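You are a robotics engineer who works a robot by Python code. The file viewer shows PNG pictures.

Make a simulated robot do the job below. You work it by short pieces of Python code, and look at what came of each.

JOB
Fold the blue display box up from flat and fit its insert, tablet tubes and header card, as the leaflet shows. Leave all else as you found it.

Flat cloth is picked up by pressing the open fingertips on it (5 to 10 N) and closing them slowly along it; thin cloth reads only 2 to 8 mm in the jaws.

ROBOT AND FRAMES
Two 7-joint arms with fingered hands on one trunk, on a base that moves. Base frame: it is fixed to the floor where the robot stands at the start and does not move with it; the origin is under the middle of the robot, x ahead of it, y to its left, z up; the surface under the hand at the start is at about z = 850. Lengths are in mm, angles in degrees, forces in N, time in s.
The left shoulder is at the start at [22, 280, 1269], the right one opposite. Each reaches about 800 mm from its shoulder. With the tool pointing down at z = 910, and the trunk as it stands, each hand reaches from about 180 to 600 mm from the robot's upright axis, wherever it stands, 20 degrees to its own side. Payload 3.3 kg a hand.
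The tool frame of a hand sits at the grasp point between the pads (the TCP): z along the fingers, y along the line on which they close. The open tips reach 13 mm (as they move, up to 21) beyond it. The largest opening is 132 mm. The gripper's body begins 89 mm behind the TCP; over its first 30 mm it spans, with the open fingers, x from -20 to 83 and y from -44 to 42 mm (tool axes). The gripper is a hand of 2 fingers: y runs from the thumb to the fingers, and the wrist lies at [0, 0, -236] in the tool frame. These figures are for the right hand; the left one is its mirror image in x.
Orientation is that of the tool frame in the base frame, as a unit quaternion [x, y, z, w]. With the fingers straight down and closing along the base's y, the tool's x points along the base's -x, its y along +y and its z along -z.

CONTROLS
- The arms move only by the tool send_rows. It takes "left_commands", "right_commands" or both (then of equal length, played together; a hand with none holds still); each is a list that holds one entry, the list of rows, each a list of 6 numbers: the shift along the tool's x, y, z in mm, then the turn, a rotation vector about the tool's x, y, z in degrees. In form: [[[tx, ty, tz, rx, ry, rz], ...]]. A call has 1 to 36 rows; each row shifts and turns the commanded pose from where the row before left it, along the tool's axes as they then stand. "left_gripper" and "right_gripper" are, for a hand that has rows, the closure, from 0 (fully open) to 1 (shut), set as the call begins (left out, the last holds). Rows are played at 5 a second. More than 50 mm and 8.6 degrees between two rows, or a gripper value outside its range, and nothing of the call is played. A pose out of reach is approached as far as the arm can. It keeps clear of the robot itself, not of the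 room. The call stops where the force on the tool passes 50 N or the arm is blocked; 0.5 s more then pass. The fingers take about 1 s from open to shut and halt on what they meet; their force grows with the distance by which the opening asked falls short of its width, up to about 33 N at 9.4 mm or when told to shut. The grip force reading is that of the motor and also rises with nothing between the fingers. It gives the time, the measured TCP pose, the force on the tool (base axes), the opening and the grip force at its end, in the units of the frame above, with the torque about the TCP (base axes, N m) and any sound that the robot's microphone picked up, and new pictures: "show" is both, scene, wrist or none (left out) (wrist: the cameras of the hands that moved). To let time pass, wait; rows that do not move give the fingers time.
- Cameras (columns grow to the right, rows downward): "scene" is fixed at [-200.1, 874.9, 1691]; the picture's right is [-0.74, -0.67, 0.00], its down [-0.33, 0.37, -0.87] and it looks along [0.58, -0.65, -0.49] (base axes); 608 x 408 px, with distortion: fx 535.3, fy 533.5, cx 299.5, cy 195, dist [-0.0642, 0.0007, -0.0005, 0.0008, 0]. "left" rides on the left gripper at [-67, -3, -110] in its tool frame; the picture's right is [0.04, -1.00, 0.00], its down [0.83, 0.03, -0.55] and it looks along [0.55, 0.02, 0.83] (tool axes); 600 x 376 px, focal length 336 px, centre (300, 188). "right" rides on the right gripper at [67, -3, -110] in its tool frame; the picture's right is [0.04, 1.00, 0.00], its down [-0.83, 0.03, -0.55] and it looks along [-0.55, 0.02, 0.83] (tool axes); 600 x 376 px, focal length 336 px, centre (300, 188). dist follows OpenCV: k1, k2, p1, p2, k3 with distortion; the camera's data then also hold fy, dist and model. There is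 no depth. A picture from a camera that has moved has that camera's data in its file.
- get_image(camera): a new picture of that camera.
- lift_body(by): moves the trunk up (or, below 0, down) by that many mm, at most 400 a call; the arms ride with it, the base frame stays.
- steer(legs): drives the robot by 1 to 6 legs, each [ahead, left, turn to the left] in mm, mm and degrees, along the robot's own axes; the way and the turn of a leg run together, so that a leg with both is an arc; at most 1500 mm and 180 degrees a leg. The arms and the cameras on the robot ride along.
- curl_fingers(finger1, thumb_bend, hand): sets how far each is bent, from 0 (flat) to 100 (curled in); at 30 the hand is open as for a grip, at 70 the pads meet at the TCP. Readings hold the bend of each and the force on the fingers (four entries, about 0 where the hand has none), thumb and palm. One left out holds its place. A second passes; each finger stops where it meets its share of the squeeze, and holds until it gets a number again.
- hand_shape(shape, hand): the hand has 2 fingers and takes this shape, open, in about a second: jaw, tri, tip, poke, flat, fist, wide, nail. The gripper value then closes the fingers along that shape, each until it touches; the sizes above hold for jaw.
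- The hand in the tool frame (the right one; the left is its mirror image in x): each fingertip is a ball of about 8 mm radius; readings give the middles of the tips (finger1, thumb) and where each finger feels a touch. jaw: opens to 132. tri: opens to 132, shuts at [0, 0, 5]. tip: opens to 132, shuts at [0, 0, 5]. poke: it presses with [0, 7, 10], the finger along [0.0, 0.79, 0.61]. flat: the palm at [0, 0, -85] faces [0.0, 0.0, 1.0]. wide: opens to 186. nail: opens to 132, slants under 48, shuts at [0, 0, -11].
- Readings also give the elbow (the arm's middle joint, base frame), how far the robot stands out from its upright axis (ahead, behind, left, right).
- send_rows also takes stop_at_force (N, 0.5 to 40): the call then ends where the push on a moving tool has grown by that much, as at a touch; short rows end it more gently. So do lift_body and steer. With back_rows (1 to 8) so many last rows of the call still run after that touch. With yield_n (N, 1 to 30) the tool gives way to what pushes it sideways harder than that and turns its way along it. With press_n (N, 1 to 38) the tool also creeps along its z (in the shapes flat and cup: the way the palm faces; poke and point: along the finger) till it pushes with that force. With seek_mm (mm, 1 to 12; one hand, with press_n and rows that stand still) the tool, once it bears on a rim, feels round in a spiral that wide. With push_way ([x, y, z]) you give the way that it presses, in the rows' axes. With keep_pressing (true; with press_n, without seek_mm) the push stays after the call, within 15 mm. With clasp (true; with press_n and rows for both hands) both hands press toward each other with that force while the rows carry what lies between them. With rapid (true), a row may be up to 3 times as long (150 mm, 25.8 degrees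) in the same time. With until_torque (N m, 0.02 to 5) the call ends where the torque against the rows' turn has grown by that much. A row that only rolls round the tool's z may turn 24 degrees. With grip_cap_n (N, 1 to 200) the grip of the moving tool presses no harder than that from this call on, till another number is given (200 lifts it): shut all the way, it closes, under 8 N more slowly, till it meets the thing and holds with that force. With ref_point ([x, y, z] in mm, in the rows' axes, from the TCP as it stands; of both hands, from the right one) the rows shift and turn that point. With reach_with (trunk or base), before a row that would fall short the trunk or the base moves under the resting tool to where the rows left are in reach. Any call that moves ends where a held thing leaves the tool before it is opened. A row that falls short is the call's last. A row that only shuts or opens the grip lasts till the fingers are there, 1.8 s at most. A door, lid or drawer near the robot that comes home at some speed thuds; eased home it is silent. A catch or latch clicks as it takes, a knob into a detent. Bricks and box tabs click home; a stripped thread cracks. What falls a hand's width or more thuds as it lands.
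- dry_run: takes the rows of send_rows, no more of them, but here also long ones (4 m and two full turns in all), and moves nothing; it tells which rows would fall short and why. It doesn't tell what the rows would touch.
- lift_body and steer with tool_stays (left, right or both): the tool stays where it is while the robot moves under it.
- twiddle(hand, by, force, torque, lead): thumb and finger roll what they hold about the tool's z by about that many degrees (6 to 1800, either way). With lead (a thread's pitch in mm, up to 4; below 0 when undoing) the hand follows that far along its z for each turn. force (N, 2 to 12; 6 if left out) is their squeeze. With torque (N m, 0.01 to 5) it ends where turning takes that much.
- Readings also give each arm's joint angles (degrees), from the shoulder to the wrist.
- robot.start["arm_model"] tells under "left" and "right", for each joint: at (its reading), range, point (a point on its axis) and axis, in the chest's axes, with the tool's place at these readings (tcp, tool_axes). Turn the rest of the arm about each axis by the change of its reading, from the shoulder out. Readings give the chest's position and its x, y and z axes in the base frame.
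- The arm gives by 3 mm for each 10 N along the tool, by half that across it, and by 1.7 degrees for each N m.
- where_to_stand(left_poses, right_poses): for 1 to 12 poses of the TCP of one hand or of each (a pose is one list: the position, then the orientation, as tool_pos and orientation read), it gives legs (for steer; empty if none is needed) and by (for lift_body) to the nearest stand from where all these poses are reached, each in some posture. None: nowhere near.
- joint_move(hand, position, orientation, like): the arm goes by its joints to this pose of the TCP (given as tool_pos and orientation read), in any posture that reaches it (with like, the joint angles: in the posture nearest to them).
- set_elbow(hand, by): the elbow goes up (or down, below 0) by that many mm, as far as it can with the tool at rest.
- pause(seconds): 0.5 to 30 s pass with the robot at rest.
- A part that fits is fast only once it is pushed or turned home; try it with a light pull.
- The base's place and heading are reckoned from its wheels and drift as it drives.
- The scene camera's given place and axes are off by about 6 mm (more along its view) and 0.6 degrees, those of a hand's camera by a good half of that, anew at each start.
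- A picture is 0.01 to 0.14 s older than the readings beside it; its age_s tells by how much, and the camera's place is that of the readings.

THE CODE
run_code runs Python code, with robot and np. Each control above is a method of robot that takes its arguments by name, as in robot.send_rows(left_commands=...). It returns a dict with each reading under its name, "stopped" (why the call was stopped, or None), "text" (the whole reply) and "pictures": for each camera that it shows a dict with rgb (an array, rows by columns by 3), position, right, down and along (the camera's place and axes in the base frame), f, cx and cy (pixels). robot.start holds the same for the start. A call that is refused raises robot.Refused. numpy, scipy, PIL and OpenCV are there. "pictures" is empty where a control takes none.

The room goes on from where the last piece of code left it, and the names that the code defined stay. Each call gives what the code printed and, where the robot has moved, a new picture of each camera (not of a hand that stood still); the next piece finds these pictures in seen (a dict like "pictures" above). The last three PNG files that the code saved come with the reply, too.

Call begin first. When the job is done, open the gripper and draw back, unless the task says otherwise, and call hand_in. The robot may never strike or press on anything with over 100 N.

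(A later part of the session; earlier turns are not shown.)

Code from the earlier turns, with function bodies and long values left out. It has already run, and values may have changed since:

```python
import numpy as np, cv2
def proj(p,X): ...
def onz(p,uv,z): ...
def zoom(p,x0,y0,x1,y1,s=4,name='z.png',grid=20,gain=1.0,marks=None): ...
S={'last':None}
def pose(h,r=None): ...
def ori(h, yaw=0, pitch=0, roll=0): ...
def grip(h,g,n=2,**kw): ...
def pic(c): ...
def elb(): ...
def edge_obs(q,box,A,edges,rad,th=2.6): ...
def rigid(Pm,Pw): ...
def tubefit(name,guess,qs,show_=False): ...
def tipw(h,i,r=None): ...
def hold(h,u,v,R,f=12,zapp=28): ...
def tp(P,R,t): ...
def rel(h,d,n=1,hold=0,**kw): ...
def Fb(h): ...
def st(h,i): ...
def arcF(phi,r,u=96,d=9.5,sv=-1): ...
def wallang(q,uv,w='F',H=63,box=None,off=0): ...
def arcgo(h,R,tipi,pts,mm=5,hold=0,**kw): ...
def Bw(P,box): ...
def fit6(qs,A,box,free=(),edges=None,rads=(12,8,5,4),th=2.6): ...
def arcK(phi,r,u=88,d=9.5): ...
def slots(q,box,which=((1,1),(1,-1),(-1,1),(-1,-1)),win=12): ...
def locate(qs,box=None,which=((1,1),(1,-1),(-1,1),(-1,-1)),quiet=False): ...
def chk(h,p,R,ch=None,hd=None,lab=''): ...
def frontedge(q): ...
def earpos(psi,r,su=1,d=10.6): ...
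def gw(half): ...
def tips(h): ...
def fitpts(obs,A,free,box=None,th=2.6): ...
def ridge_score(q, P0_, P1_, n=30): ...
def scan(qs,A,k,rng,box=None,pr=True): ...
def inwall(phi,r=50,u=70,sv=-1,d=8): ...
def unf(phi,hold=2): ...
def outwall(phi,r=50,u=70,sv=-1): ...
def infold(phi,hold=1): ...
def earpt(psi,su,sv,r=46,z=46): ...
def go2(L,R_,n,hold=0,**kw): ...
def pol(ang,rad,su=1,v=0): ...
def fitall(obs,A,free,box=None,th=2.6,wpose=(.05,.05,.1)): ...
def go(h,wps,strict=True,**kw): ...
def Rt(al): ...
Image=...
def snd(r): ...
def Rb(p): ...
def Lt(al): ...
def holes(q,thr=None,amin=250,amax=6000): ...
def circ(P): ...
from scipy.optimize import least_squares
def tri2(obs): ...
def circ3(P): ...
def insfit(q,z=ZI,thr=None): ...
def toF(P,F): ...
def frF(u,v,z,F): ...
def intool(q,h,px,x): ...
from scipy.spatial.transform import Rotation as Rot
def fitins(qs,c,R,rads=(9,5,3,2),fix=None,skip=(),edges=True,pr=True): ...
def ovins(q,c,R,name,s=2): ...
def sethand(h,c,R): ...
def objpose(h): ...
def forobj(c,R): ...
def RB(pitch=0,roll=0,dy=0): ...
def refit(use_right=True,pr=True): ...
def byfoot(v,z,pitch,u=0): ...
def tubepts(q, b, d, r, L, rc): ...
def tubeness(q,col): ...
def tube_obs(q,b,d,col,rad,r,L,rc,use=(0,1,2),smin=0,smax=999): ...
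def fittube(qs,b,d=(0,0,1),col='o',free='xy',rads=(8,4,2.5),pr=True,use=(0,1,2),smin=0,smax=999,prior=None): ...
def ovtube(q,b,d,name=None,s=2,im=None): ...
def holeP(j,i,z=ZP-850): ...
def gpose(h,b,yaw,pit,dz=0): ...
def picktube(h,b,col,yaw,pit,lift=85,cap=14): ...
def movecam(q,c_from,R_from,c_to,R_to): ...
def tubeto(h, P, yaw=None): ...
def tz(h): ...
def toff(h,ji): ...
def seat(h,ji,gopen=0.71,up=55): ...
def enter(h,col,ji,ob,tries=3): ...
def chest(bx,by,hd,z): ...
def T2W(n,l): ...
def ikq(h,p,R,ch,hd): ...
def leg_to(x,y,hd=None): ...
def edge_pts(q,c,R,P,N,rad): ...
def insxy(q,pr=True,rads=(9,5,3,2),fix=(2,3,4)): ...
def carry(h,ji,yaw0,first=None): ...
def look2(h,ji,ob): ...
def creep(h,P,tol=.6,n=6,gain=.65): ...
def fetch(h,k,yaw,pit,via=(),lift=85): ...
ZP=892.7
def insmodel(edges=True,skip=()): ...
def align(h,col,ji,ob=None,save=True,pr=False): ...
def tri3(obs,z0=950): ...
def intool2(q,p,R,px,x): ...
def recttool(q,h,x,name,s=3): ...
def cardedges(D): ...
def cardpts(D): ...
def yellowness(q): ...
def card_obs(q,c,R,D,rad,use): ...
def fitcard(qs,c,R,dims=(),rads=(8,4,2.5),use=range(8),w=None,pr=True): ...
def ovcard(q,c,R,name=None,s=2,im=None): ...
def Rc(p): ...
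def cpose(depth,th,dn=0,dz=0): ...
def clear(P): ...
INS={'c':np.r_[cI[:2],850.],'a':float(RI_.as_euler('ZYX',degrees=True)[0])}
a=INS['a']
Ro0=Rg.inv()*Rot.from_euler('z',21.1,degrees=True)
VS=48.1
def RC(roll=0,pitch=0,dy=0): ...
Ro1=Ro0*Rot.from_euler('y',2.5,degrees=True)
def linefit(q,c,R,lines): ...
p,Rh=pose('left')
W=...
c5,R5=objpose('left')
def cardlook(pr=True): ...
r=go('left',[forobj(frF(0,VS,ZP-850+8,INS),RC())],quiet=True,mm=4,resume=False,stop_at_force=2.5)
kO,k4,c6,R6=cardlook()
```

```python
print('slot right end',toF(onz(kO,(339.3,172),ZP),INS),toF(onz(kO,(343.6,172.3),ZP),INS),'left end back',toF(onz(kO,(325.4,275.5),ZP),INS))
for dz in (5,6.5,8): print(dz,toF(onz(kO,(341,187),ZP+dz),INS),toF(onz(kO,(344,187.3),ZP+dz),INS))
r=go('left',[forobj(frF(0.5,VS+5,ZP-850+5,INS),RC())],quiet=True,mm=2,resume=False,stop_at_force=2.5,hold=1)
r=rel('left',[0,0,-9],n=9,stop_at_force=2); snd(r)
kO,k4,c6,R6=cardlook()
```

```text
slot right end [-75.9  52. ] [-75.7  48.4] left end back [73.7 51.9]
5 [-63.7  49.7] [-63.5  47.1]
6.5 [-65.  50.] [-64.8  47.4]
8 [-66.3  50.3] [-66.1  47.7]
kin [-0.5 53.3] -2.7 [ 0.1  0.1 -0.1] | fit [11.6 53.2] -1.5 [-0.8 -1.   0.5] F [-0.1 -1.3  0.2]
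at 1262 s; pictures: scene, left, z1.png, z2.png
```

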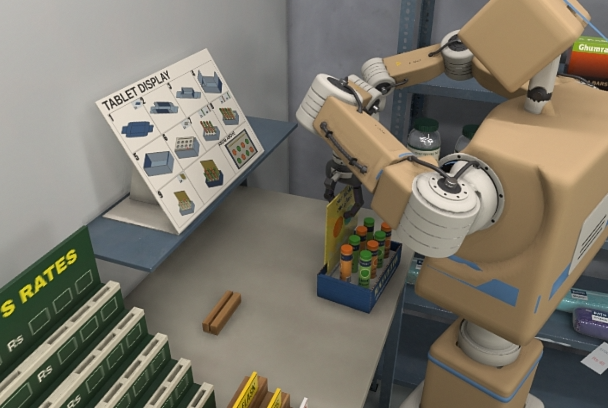

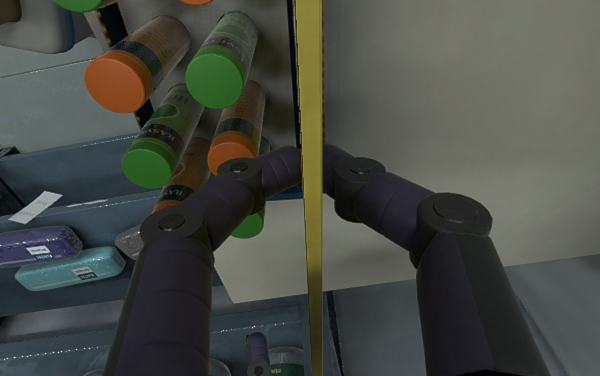

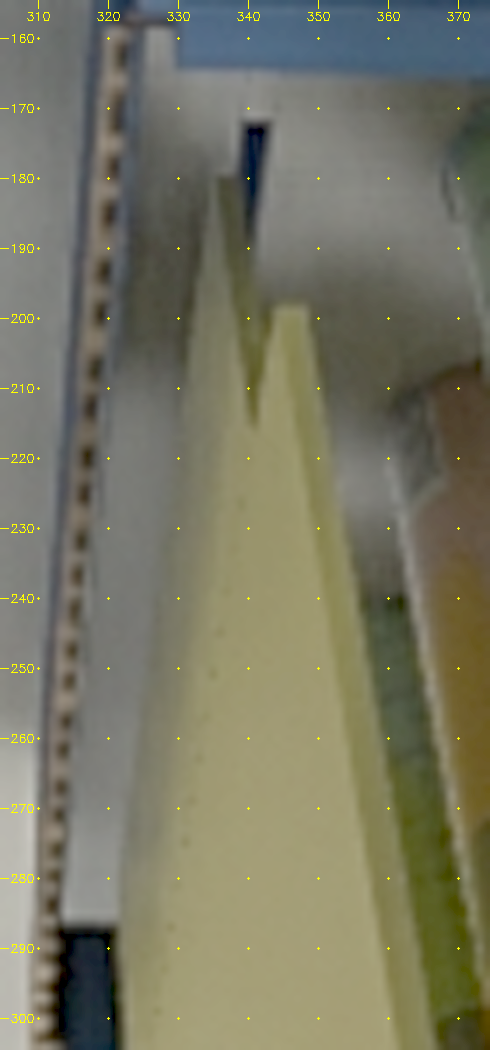

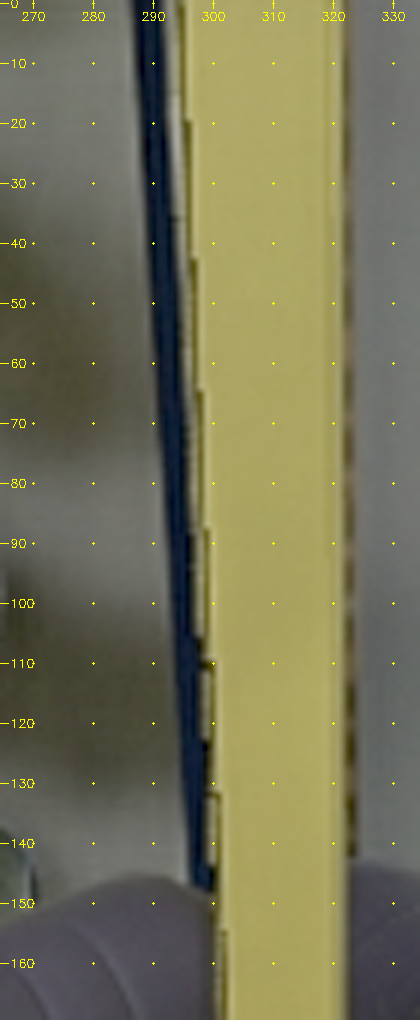

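```python
r=rel('left',[0,0,-9],n=9,stop_at_force=2); snd(r)
kO,k4,c6,R6=cardlook()
```

```text
>> stopped in row 7 (left hand): the force on the tool changed by as much as was asked; the commanded pose now lies on the row's line, as far along as the tool got
kin [-0.6 53.5] -7.2 [-0.   0.1 -0.1] | fit [-0.9 54.9] -7.2 [0.1 0.9 7. ] F [-0.2 -0.4  1.5]
at 1264 s; pictures: scene, left, z1.png, z2.png
```

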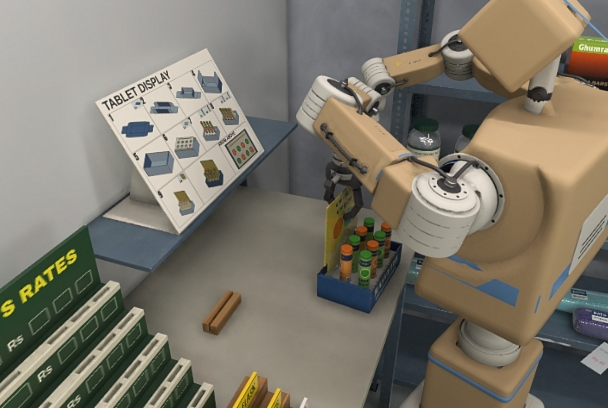

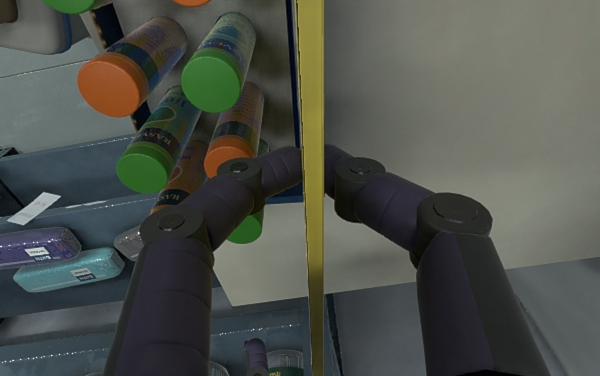

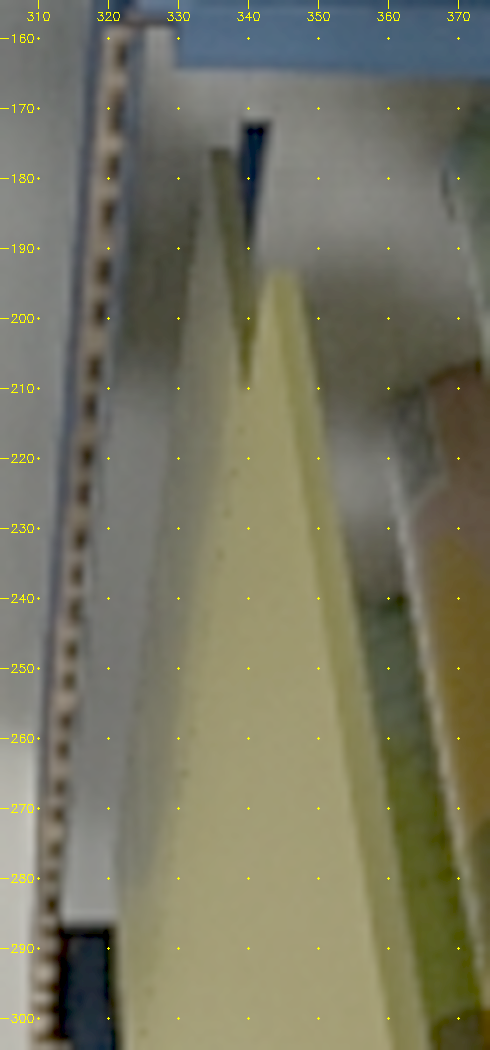

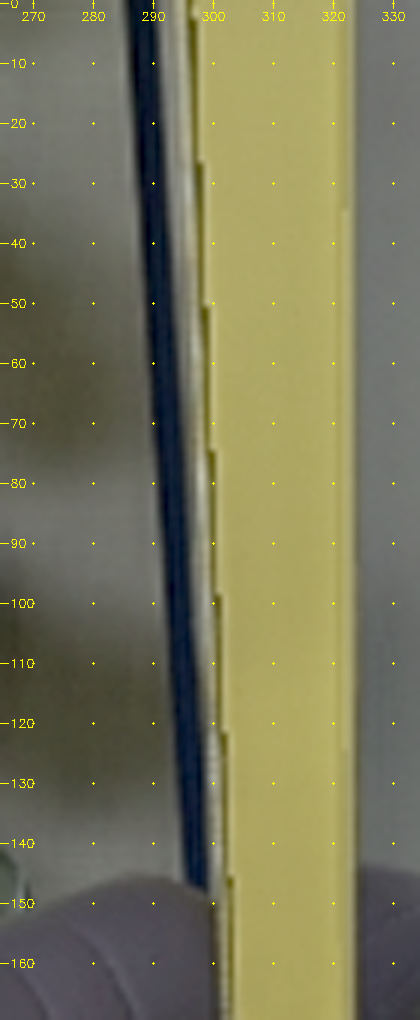

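```python
pc=onz(kO,(336,175.6),ZP); print('corner',toF(pc,INS))
for z in (42,44.5,47): print('shoulder',z,toF(onz(kO,(345.2,193),ZP+z),INS))
c5,R5=objpose('left'); c7=pc-R5.apply([0,-74.6,0])
c8,R8,_=fitcard([kO],c7,R5,rads=(3,2.5),w=[.05,.3,.3,.3,.3,.3]); print(toF(c8,INS),c8[2]-ZP,toF(c8+R8.apply([0,-74.6,0]),INS))
im=ovcard(kO,c7,R5,s=5); Image.fromarray(np.clip(255*(im[750:,1450:2100]/255.)**(1/1.8),0,255).astype(np.uint8)).save('z1.png')
ks=pic('scene'); im=ovcard(ks,c7,R5,s=8); Image.fromarray(im[170*8:300*8,305*8:385*8]).save('z2.png')
```

```text
corner [-72.   54.3]
shoulder 42 [-90.5  52.9]
shoulder 44.5 [-92.8  53.4]
shoulder 47 [-95.   53.9]
card n [35] med 0.42 c [442.    3.5 893.1] ypr [12.8 -1.  -1.1] {}
[ 3.1 54.6] 0.3729812313005141 [-71.5  53.7]
at 1264 s; pictures: z1.png, z2.png
```

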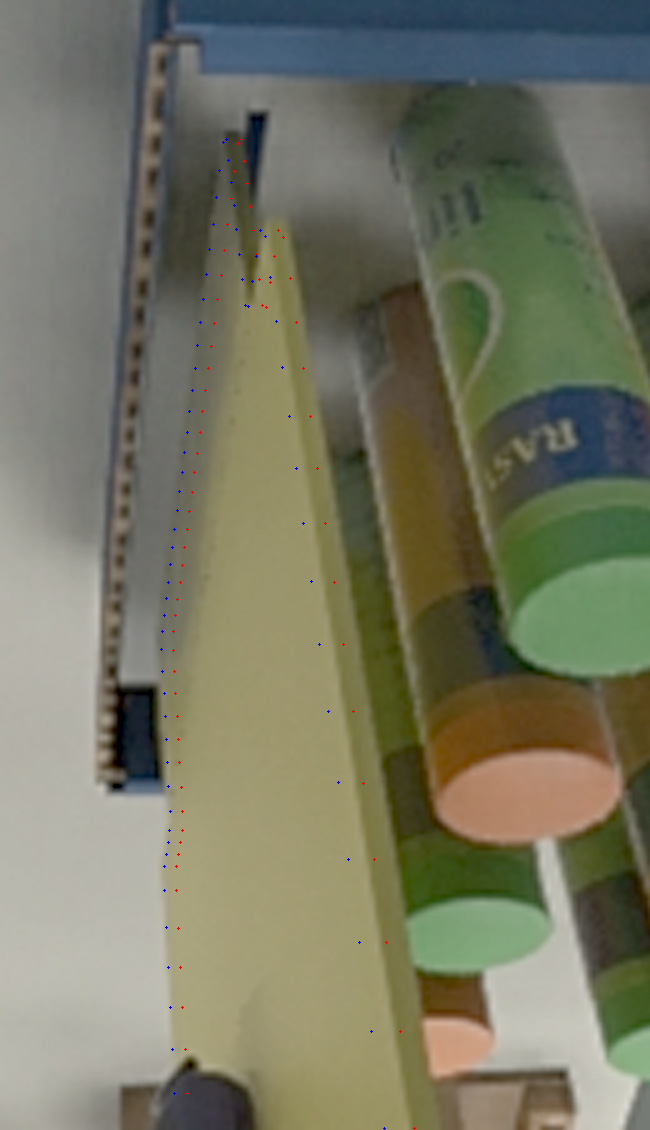

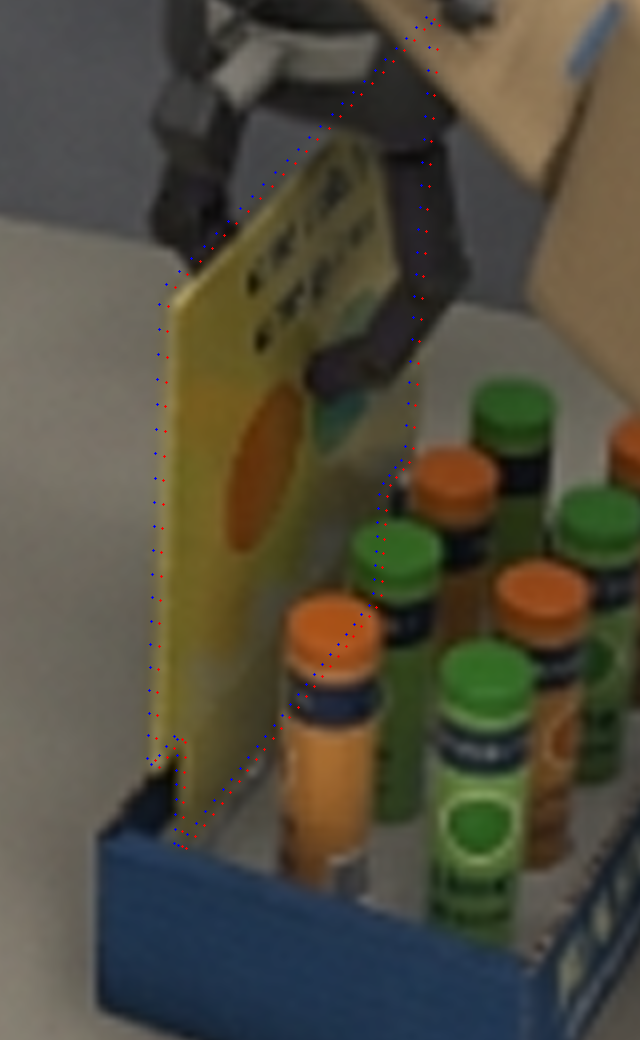

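```python
sethand('left',c7,R5); WT=74.6
def corner(): 
    c,R=objpose('left'); P=c+R.apply([0,-WT,0]); return P
def cstr(): P=corner(); return f'corner {toF(P,INS).round(1)} z {P[2]-ZP:.1f} ang {(objpose("left")[1].as_euler("ZYX",degrees=True)-[a,0,0]).round(1)} F {Fb("left")}'
def bycorner(u,v,z,roll): R=RC(roll=roll); return forobj(frF(u,v,ZP-850+z,INS)-R.apply([0,-WT,0]),R)
def ccreep(u,v,z,tol=.45,n=7,gain=.6):
    for i in range(n):
        e=frF(u,v,ZP-850+z,INS)-corner()
        if np.linalg.norm(e[:2])<tol and abs(e[2])<1.0: break
        rel('left',e*gain,n=2,hold=1)
    print(cstr())
r=rel('left',[0,0,3],n=2)
r=go('left',[bycorner(-72,50.6,3.5,2.0)],quiet=True,mm=1.5,deg=.6,hold=1,resume=False); print(cstr())
ccreep(-72,50.2,2.0); kO,k4,c6,R6=cardlook(False)
```

```text
corner [-72.3  50.4] z 5.3 ang [-0.4  0.   2.1] F [ 0.3 -0.2 -0.7]
corner [-71.7  48.7] z 1.7 ang [-0.4  0.2  2.1] F [-0.   1.  -0.5]
at 1272 s; pictures: scene, left, z1.png, z2.png
```

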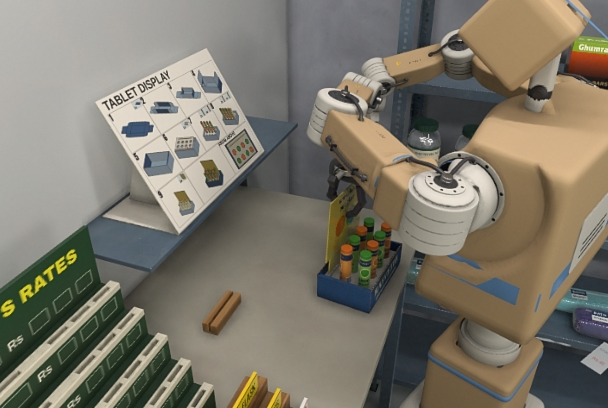

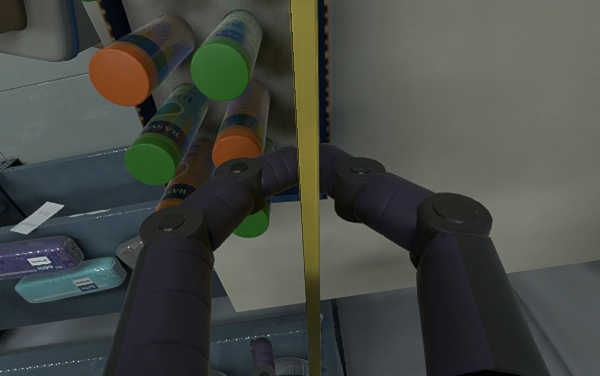

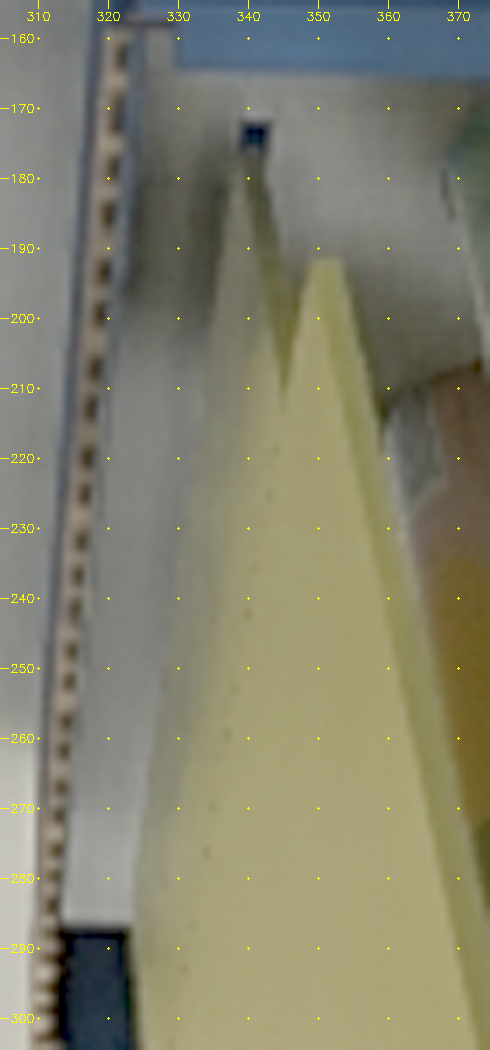

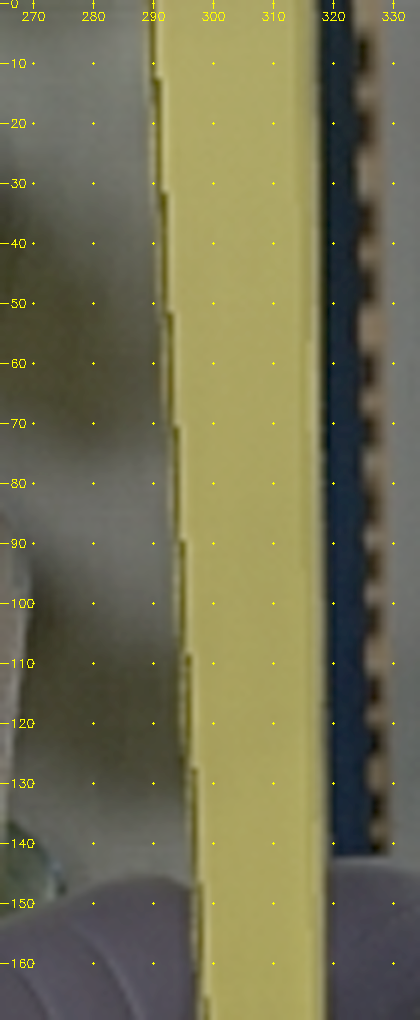

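```python
DY=0.7
def bycorner(u,v,z,roll): R=RC(roll=roll,dy=DY); return forobj(frF(u,v,ZP-850+z,INS)-R.apply([0,-WT,0]),R)
r=rel('left',[0,0,3],n=2)
r=go('left',[bycorner(-72,49.5,4,2.0)],quiet=True,mm=1.5,deg=.4,hold=2,resume=False); print(cstr())
def cardlook2():
    kO=pic('right'); k4=pic('left'); print(cstr())
    s=7; crop=kO['rgb'][160:300,310:360].astype(float); im=cv2.resize(crop,None,fx=s*2,fy=s,interpolation=cv2.INTER_CUBIC)
    im=np.clip((im-12)/(np.percentile(im,99)-12),0,1)**.7; m=im.mean(2,keepdims=True); im=np.clip(m+(im-m)*2.2,0,1); im=(im*255).astype(np.uint8).copy()
    for x in range(310,360,5): cv2.putText(im,str(x),(int((x-310+.5)*s*2)-10,12),0,.4,(255,0,0),1); [cv2.circle(im,(int((x-310+.5)*s*2),int((y-160+.5)*s)),1,(255,0,0),-1) for y in range(160,300,10)]
    for y in range(170,300,10): cv2.putText(im,str(y),(0,int((y-160+.5)*s)+4),0,.4,(255,0,0),1)
    Image.fromarray(im).save('z1.png'); zoom(k4,265,0,335,170,s=6,name='z2.png',grid=10,gain=1.6); return kO,k4
kO,k4=cardlook2()
```

```text
corner [-71.4  49.2] z 3.8 ang [0.8 0.1 2.3] F [-0.4 -0.2 -0.5]
corner [-71.4  49.2] z 3.8 ang [0.8 0.1 2.3] F [-0.4 -0.2 -0.5]
at 1274 s; pictures: scene, z1.png, z2.png
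```

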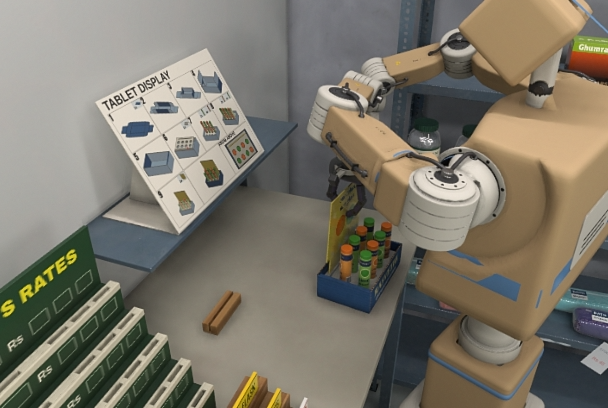

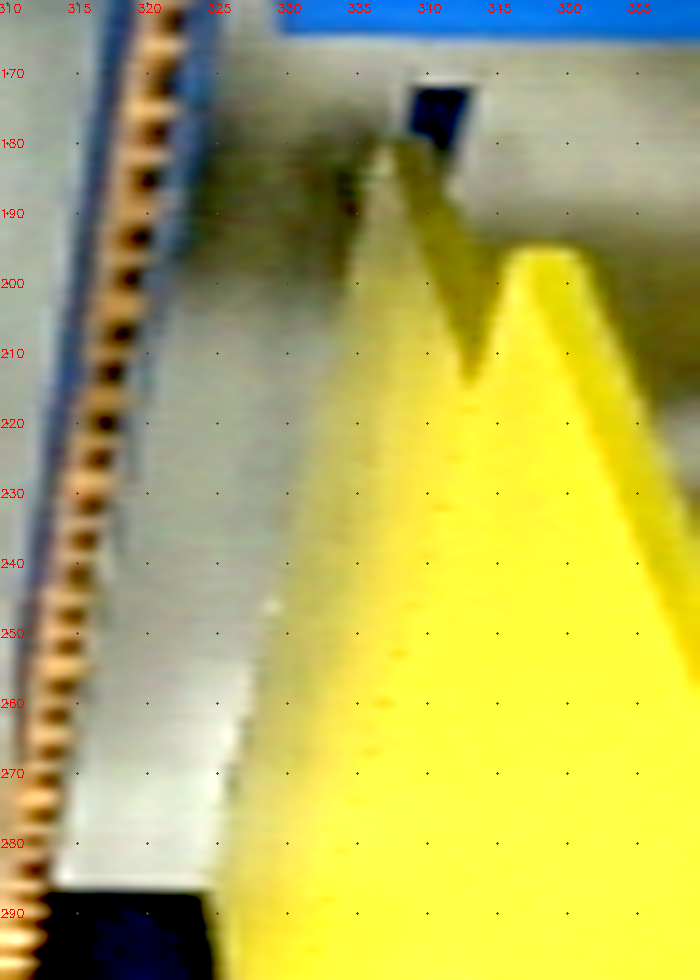

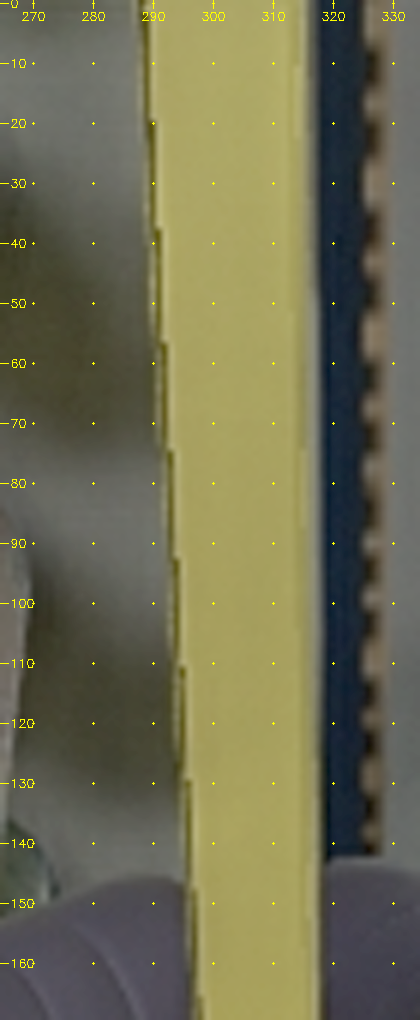

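```python
print('slot',toF(onz(kO,(339.0,172),ZP),INS),toF(onz(kO,(343.3,172.3),ZP),INS),'far back',toF(onz(kO,(325.4,275.5),ZP),INS))
print('near corner back/front',toF(onz(kO,(337.2,179.6),ZP+4),INS),toF(onz(kO,(340.1,179.8),ZP+4),INS))
for px,z in [((334.3,200),5),((330.2,235),6.8),((326,270),9),((324.8,283),9.8)]: print(px,toF(onz(kO,px,ZP+z),INS))
print(S['last']['left_fingertips'],S['last']['left_touch'],S['last']['left_finger forces'])
```

```text
slot [-76.1  52.2] [-75.9  48.6] far back [73.5 51.8]
near corner back/front [-71.1  53.5] [-71.   51.1]
(334.3, 200) [-48.6  53.8]
(330.2, 235) [-4.  53.6]
(326, 270) [50.  53.5]
(324.8, 283) [73.3 53. ]
[[0.5, 7.8, 4.9], [-0.2, -5.5, 4.3]] [[-0.4, 2.9, 4.0], [-0.4, 0.4, 4.1]] [11.0, 0.0, 0.0, 0.0, 10.9, 0.0]
at 1274 s; pictures: none, as the robot has not moved
```

```python
def setcorner(u,v,z=None):
    c,R=objpose('left'); P=corner(); P2=frF(u,v,(P[2]-850) if z is None else ZP-850+z,INS); sethand('left',c+P2-P,R)
setcorner(-71.05,52.3)
ccreep(-72.3,50.2,2.5,n=6); kO,k4=cardlook2()
```

```text
corner [-72.4  50.8] z 3.0 ang [0.8 0.  2.2] F [0.1 0.8 0.8]
corner [-72.4  50.8] z 3.0 ang [0.8 0.  2.2] F [0.1 0.8 0.8]
at 1278 s; pictures: scene, left, z1.png, z2.png
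```

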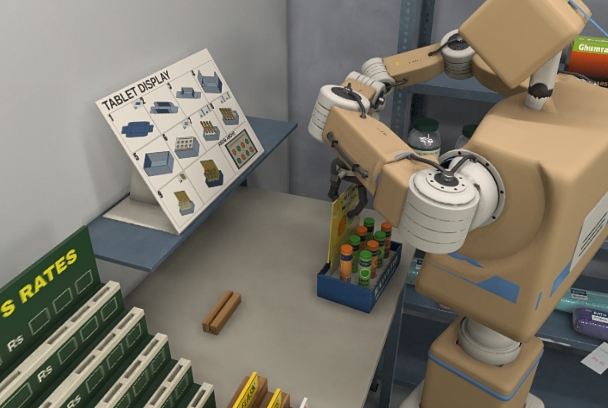

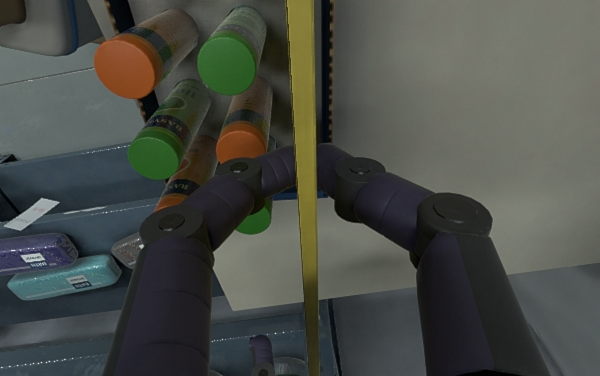

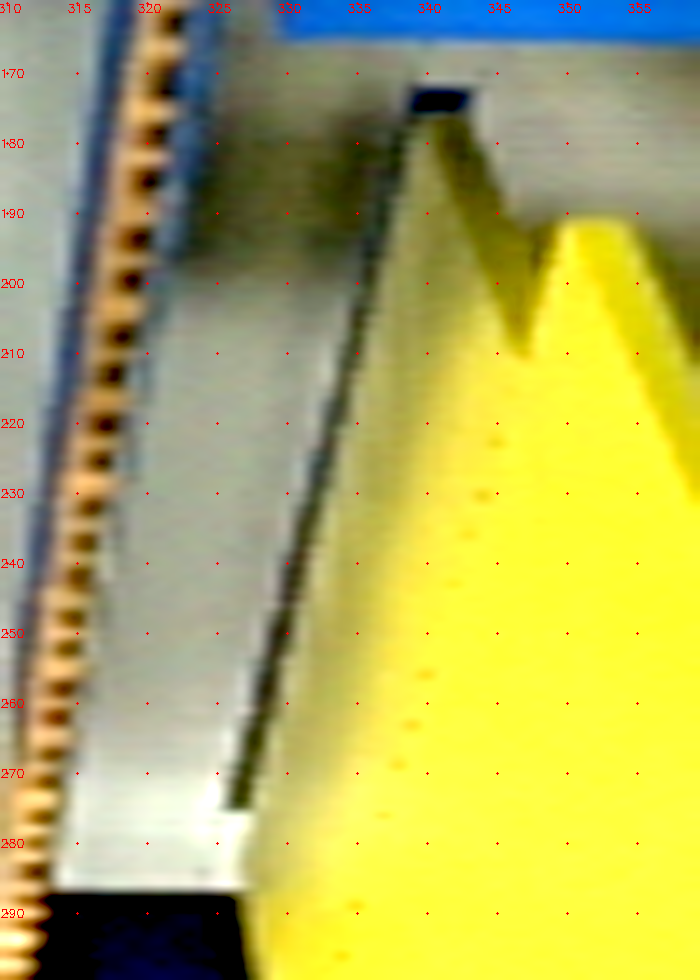

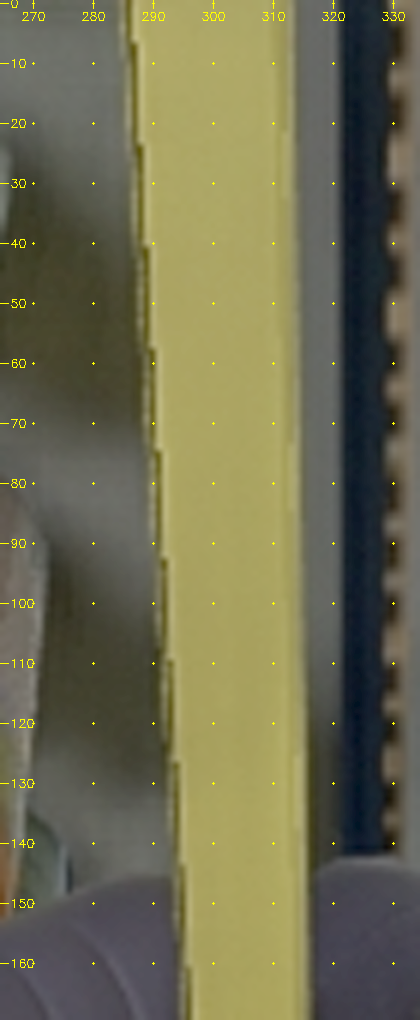

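```python
r=rel('left',[0,0,-3.5],n=5,hold=1,stop_at_force=2.5); snd(r); kO,k4=cardlook2()
```

```text
corner [-74.3  51.6] z -0.6 ang [0.8 0.1 2.3] F [ 0.8 -0.3 -0.3]
at 1280 s; pictures: scene, z1.png, z2.png
```

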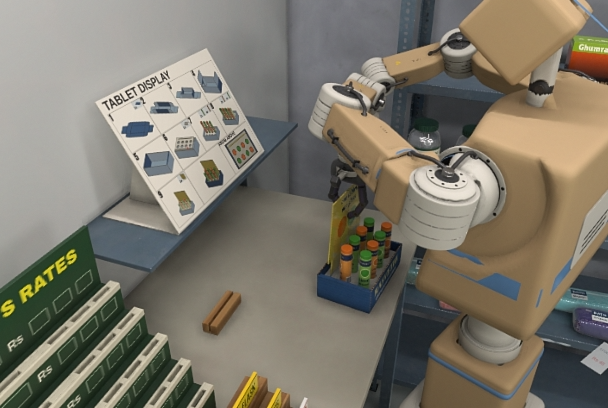

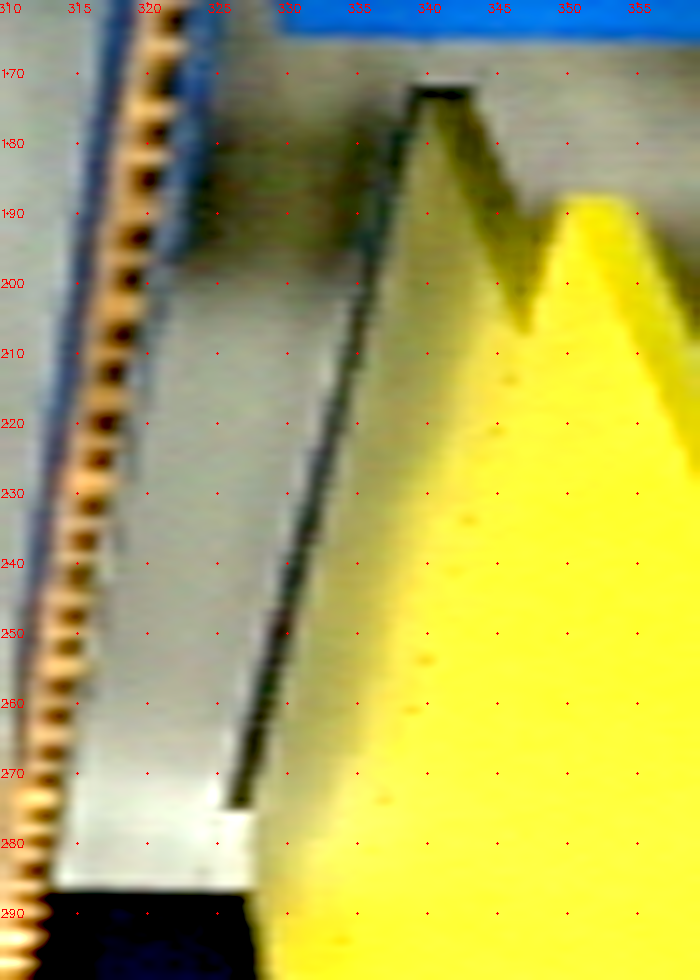

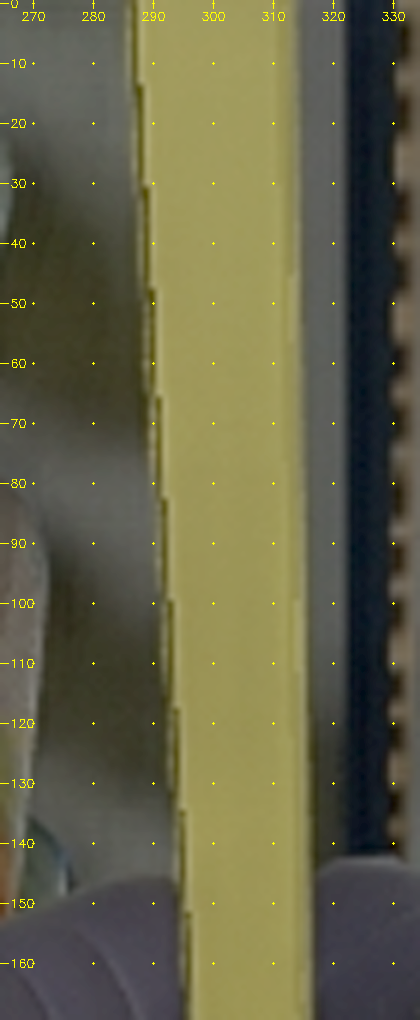

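```python
DY=0.4
P=corner(); u0,v0=toF(P,INS)
r=go('left',[bycorner(u0-0.3,v0+0.2,-3,2.0),bycorner(u0-0.6,v0+0.3,-4,0.3)],quiet=True,mm=.8,deg=.25,hold=1,resume=False,stop_at_force=2.5); snd(r); kO,k4=cardlook2()
```

```text
corner [-72.8  50.4] z -3.4 ang [0.4 0.1 0.1] F [0.5 0.9 0. ]
at 1282 s; pictures: scene, left, z1.png, z2.png
```

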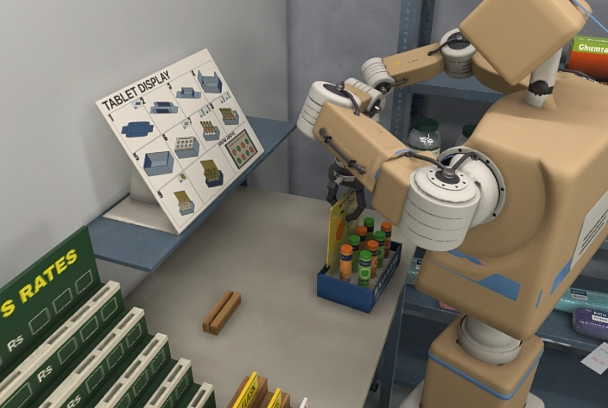

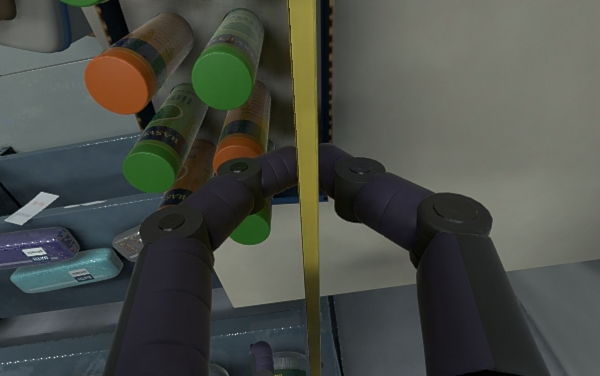

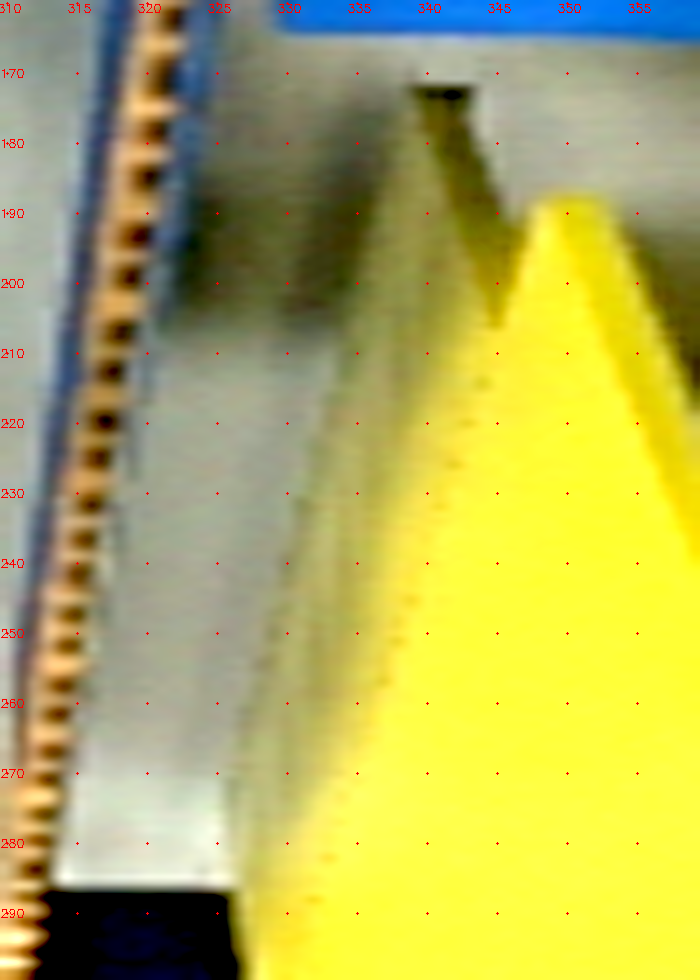

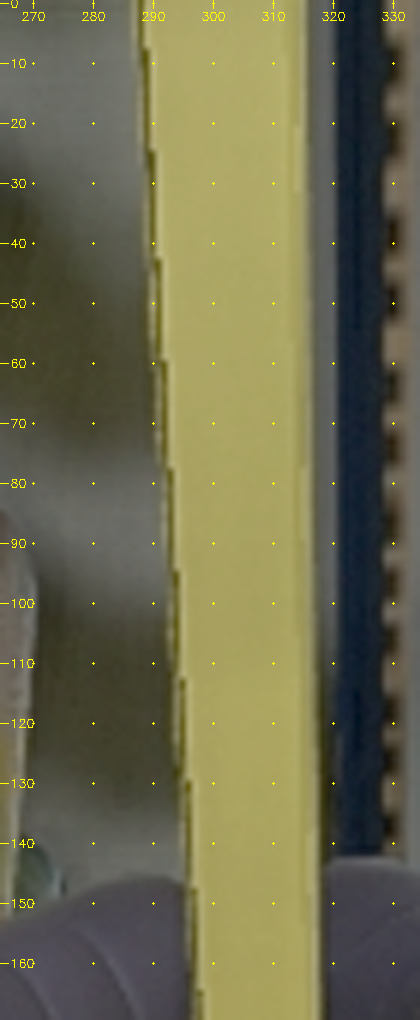

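```python
r=go('left',[bycorner(-74,50.6,-15,0.0)],quiet=True,mm=1.5,deg=.25,hold=1,resume=False,stop_at_force=2.5); snd(r); kO,k4=cardlook2()
```

```text
corner [-74.3  50.2] z -15.8 ang [0.4 0.1 0.1] F [ 0.4  1.1 -0.7]
at 1284 s; pictures: scene, left, z1.png, z2.png
```

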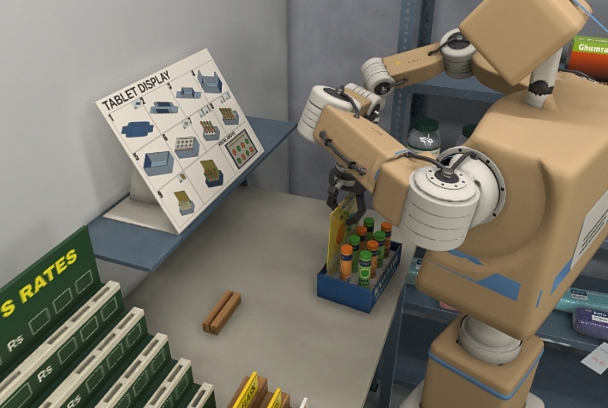

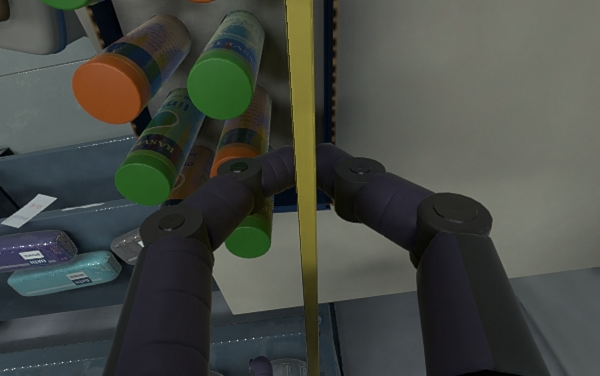

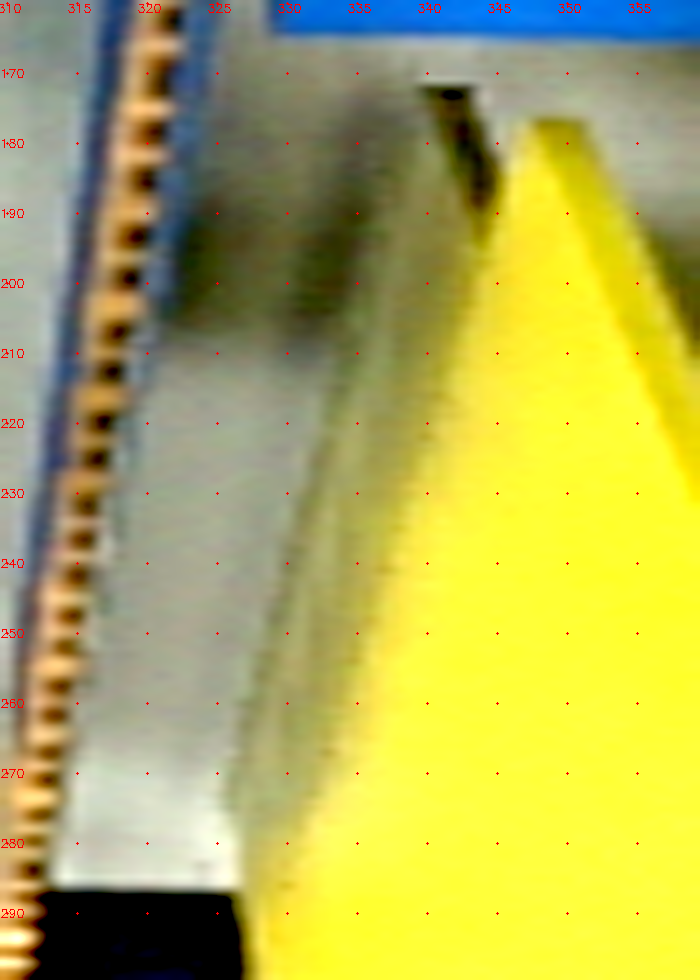

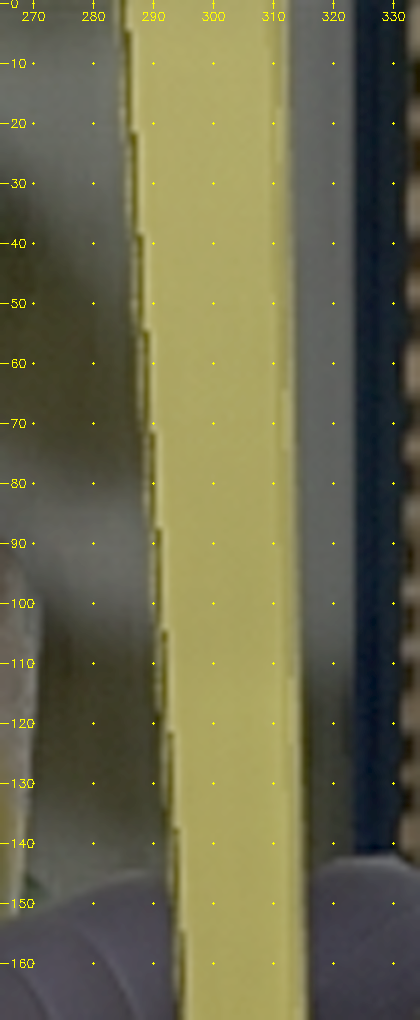

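```python
r=go('left',[bycorner(-74.6,51.8,-30,0.0),bycorner(-74.6,52,-48,0.0)],quiet=True,mm=2,deg=.25,hold=1,resume=False,stop_at_force=3.5); snd(r); kO,k4=cardlook2(); print(toF(tipw('left',0),INS),tipw('left',0)[2],r['left_finger forces'])
zoom(kO,280,120,440,330,s=4,name='z2.png',gain=1.8)
```

```text
>> stopped in row 17 (left hand): the force on the tool changed by as much as was asked; the commanded pose now lies on the row's line, as far along as the tool got
corner [-73.5  54.3] z -40.5 ang [ 0.4 -0.5  0.1] F [-1.4 -0.6 -1. ]
[-3.2 42. ] 983.4129933534381 [11.7, 0.0, 0.0, 0.1, 11.6, 0.0]
at 1288 s; pictures: scene, left, z1.png, z2.png
```

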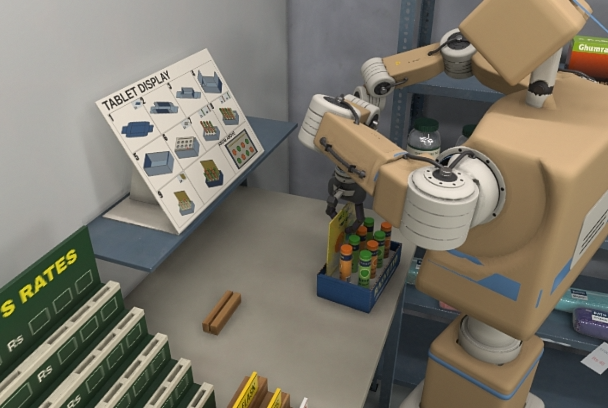

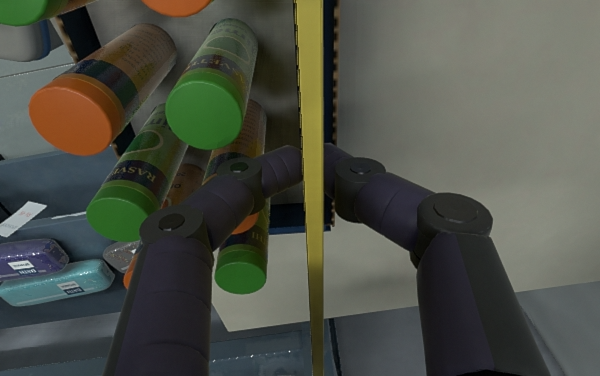

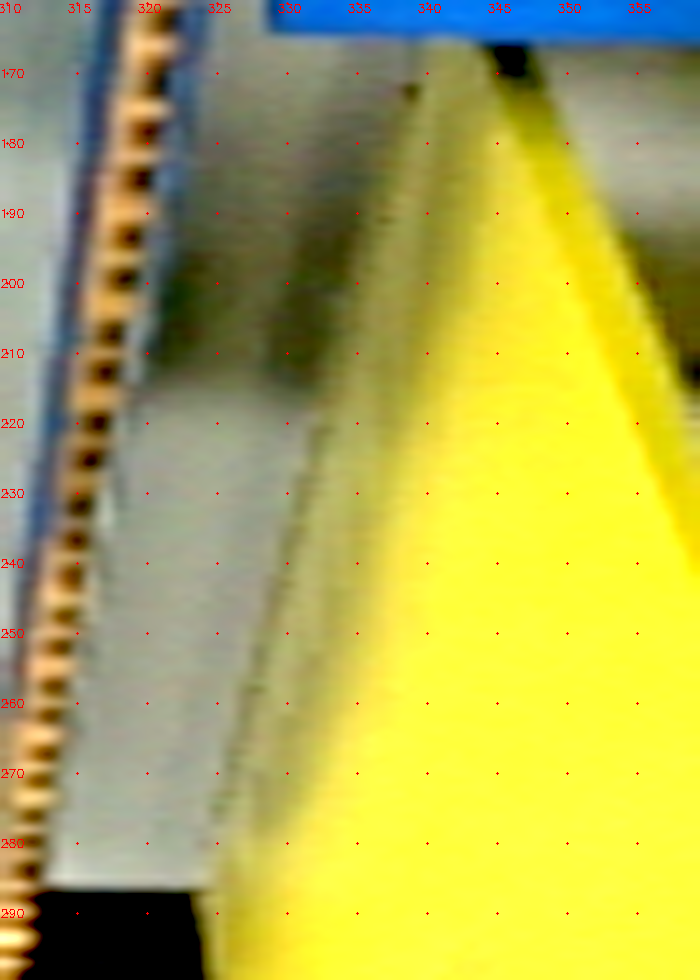

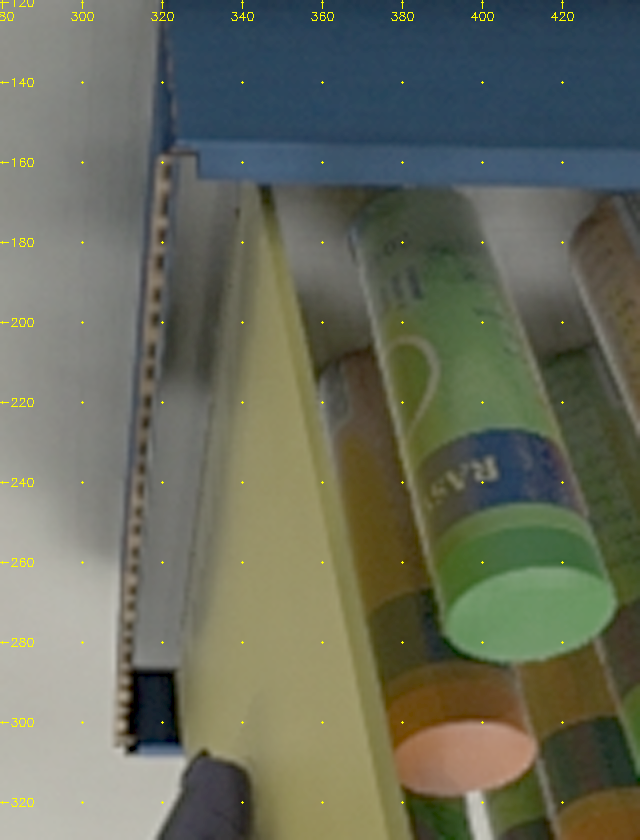

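```python
r=grip('left',0.85,n=4); snd(r); print(r['left_finger forces'],r['left_fingertips'])
r=rel('left',[0,0,105],n=18,stop_at_force=2.5); snd(r); print(pose('left')[0],r['left_joint angles'])
r=go('left',[(frF(90,30,265,INS),ori('left',a-80,8))],quiet=True,mm=15); elb()
kO=pic('right'); k4=pic('left')
```

```text
[0.0, 0.0, 0.1, 0.1, 0.0, 0.1] [[0.3, 17.9, 4.5], [-0.1, -18.6, 4.1]]
[ 439.9   -1.9 1093.3] [110.8, -13.5, -108.1, 69.0, -71.6, 23.3, 9.4]
  elbows T: L [ 419.8  179.3 1451.3] R [ 200.  -393.  1378.9] base [29.3, 21.1, -1.3] chest [39.1, 19.5, 1327.0]
at 1297 s; pictures: scene, left
```

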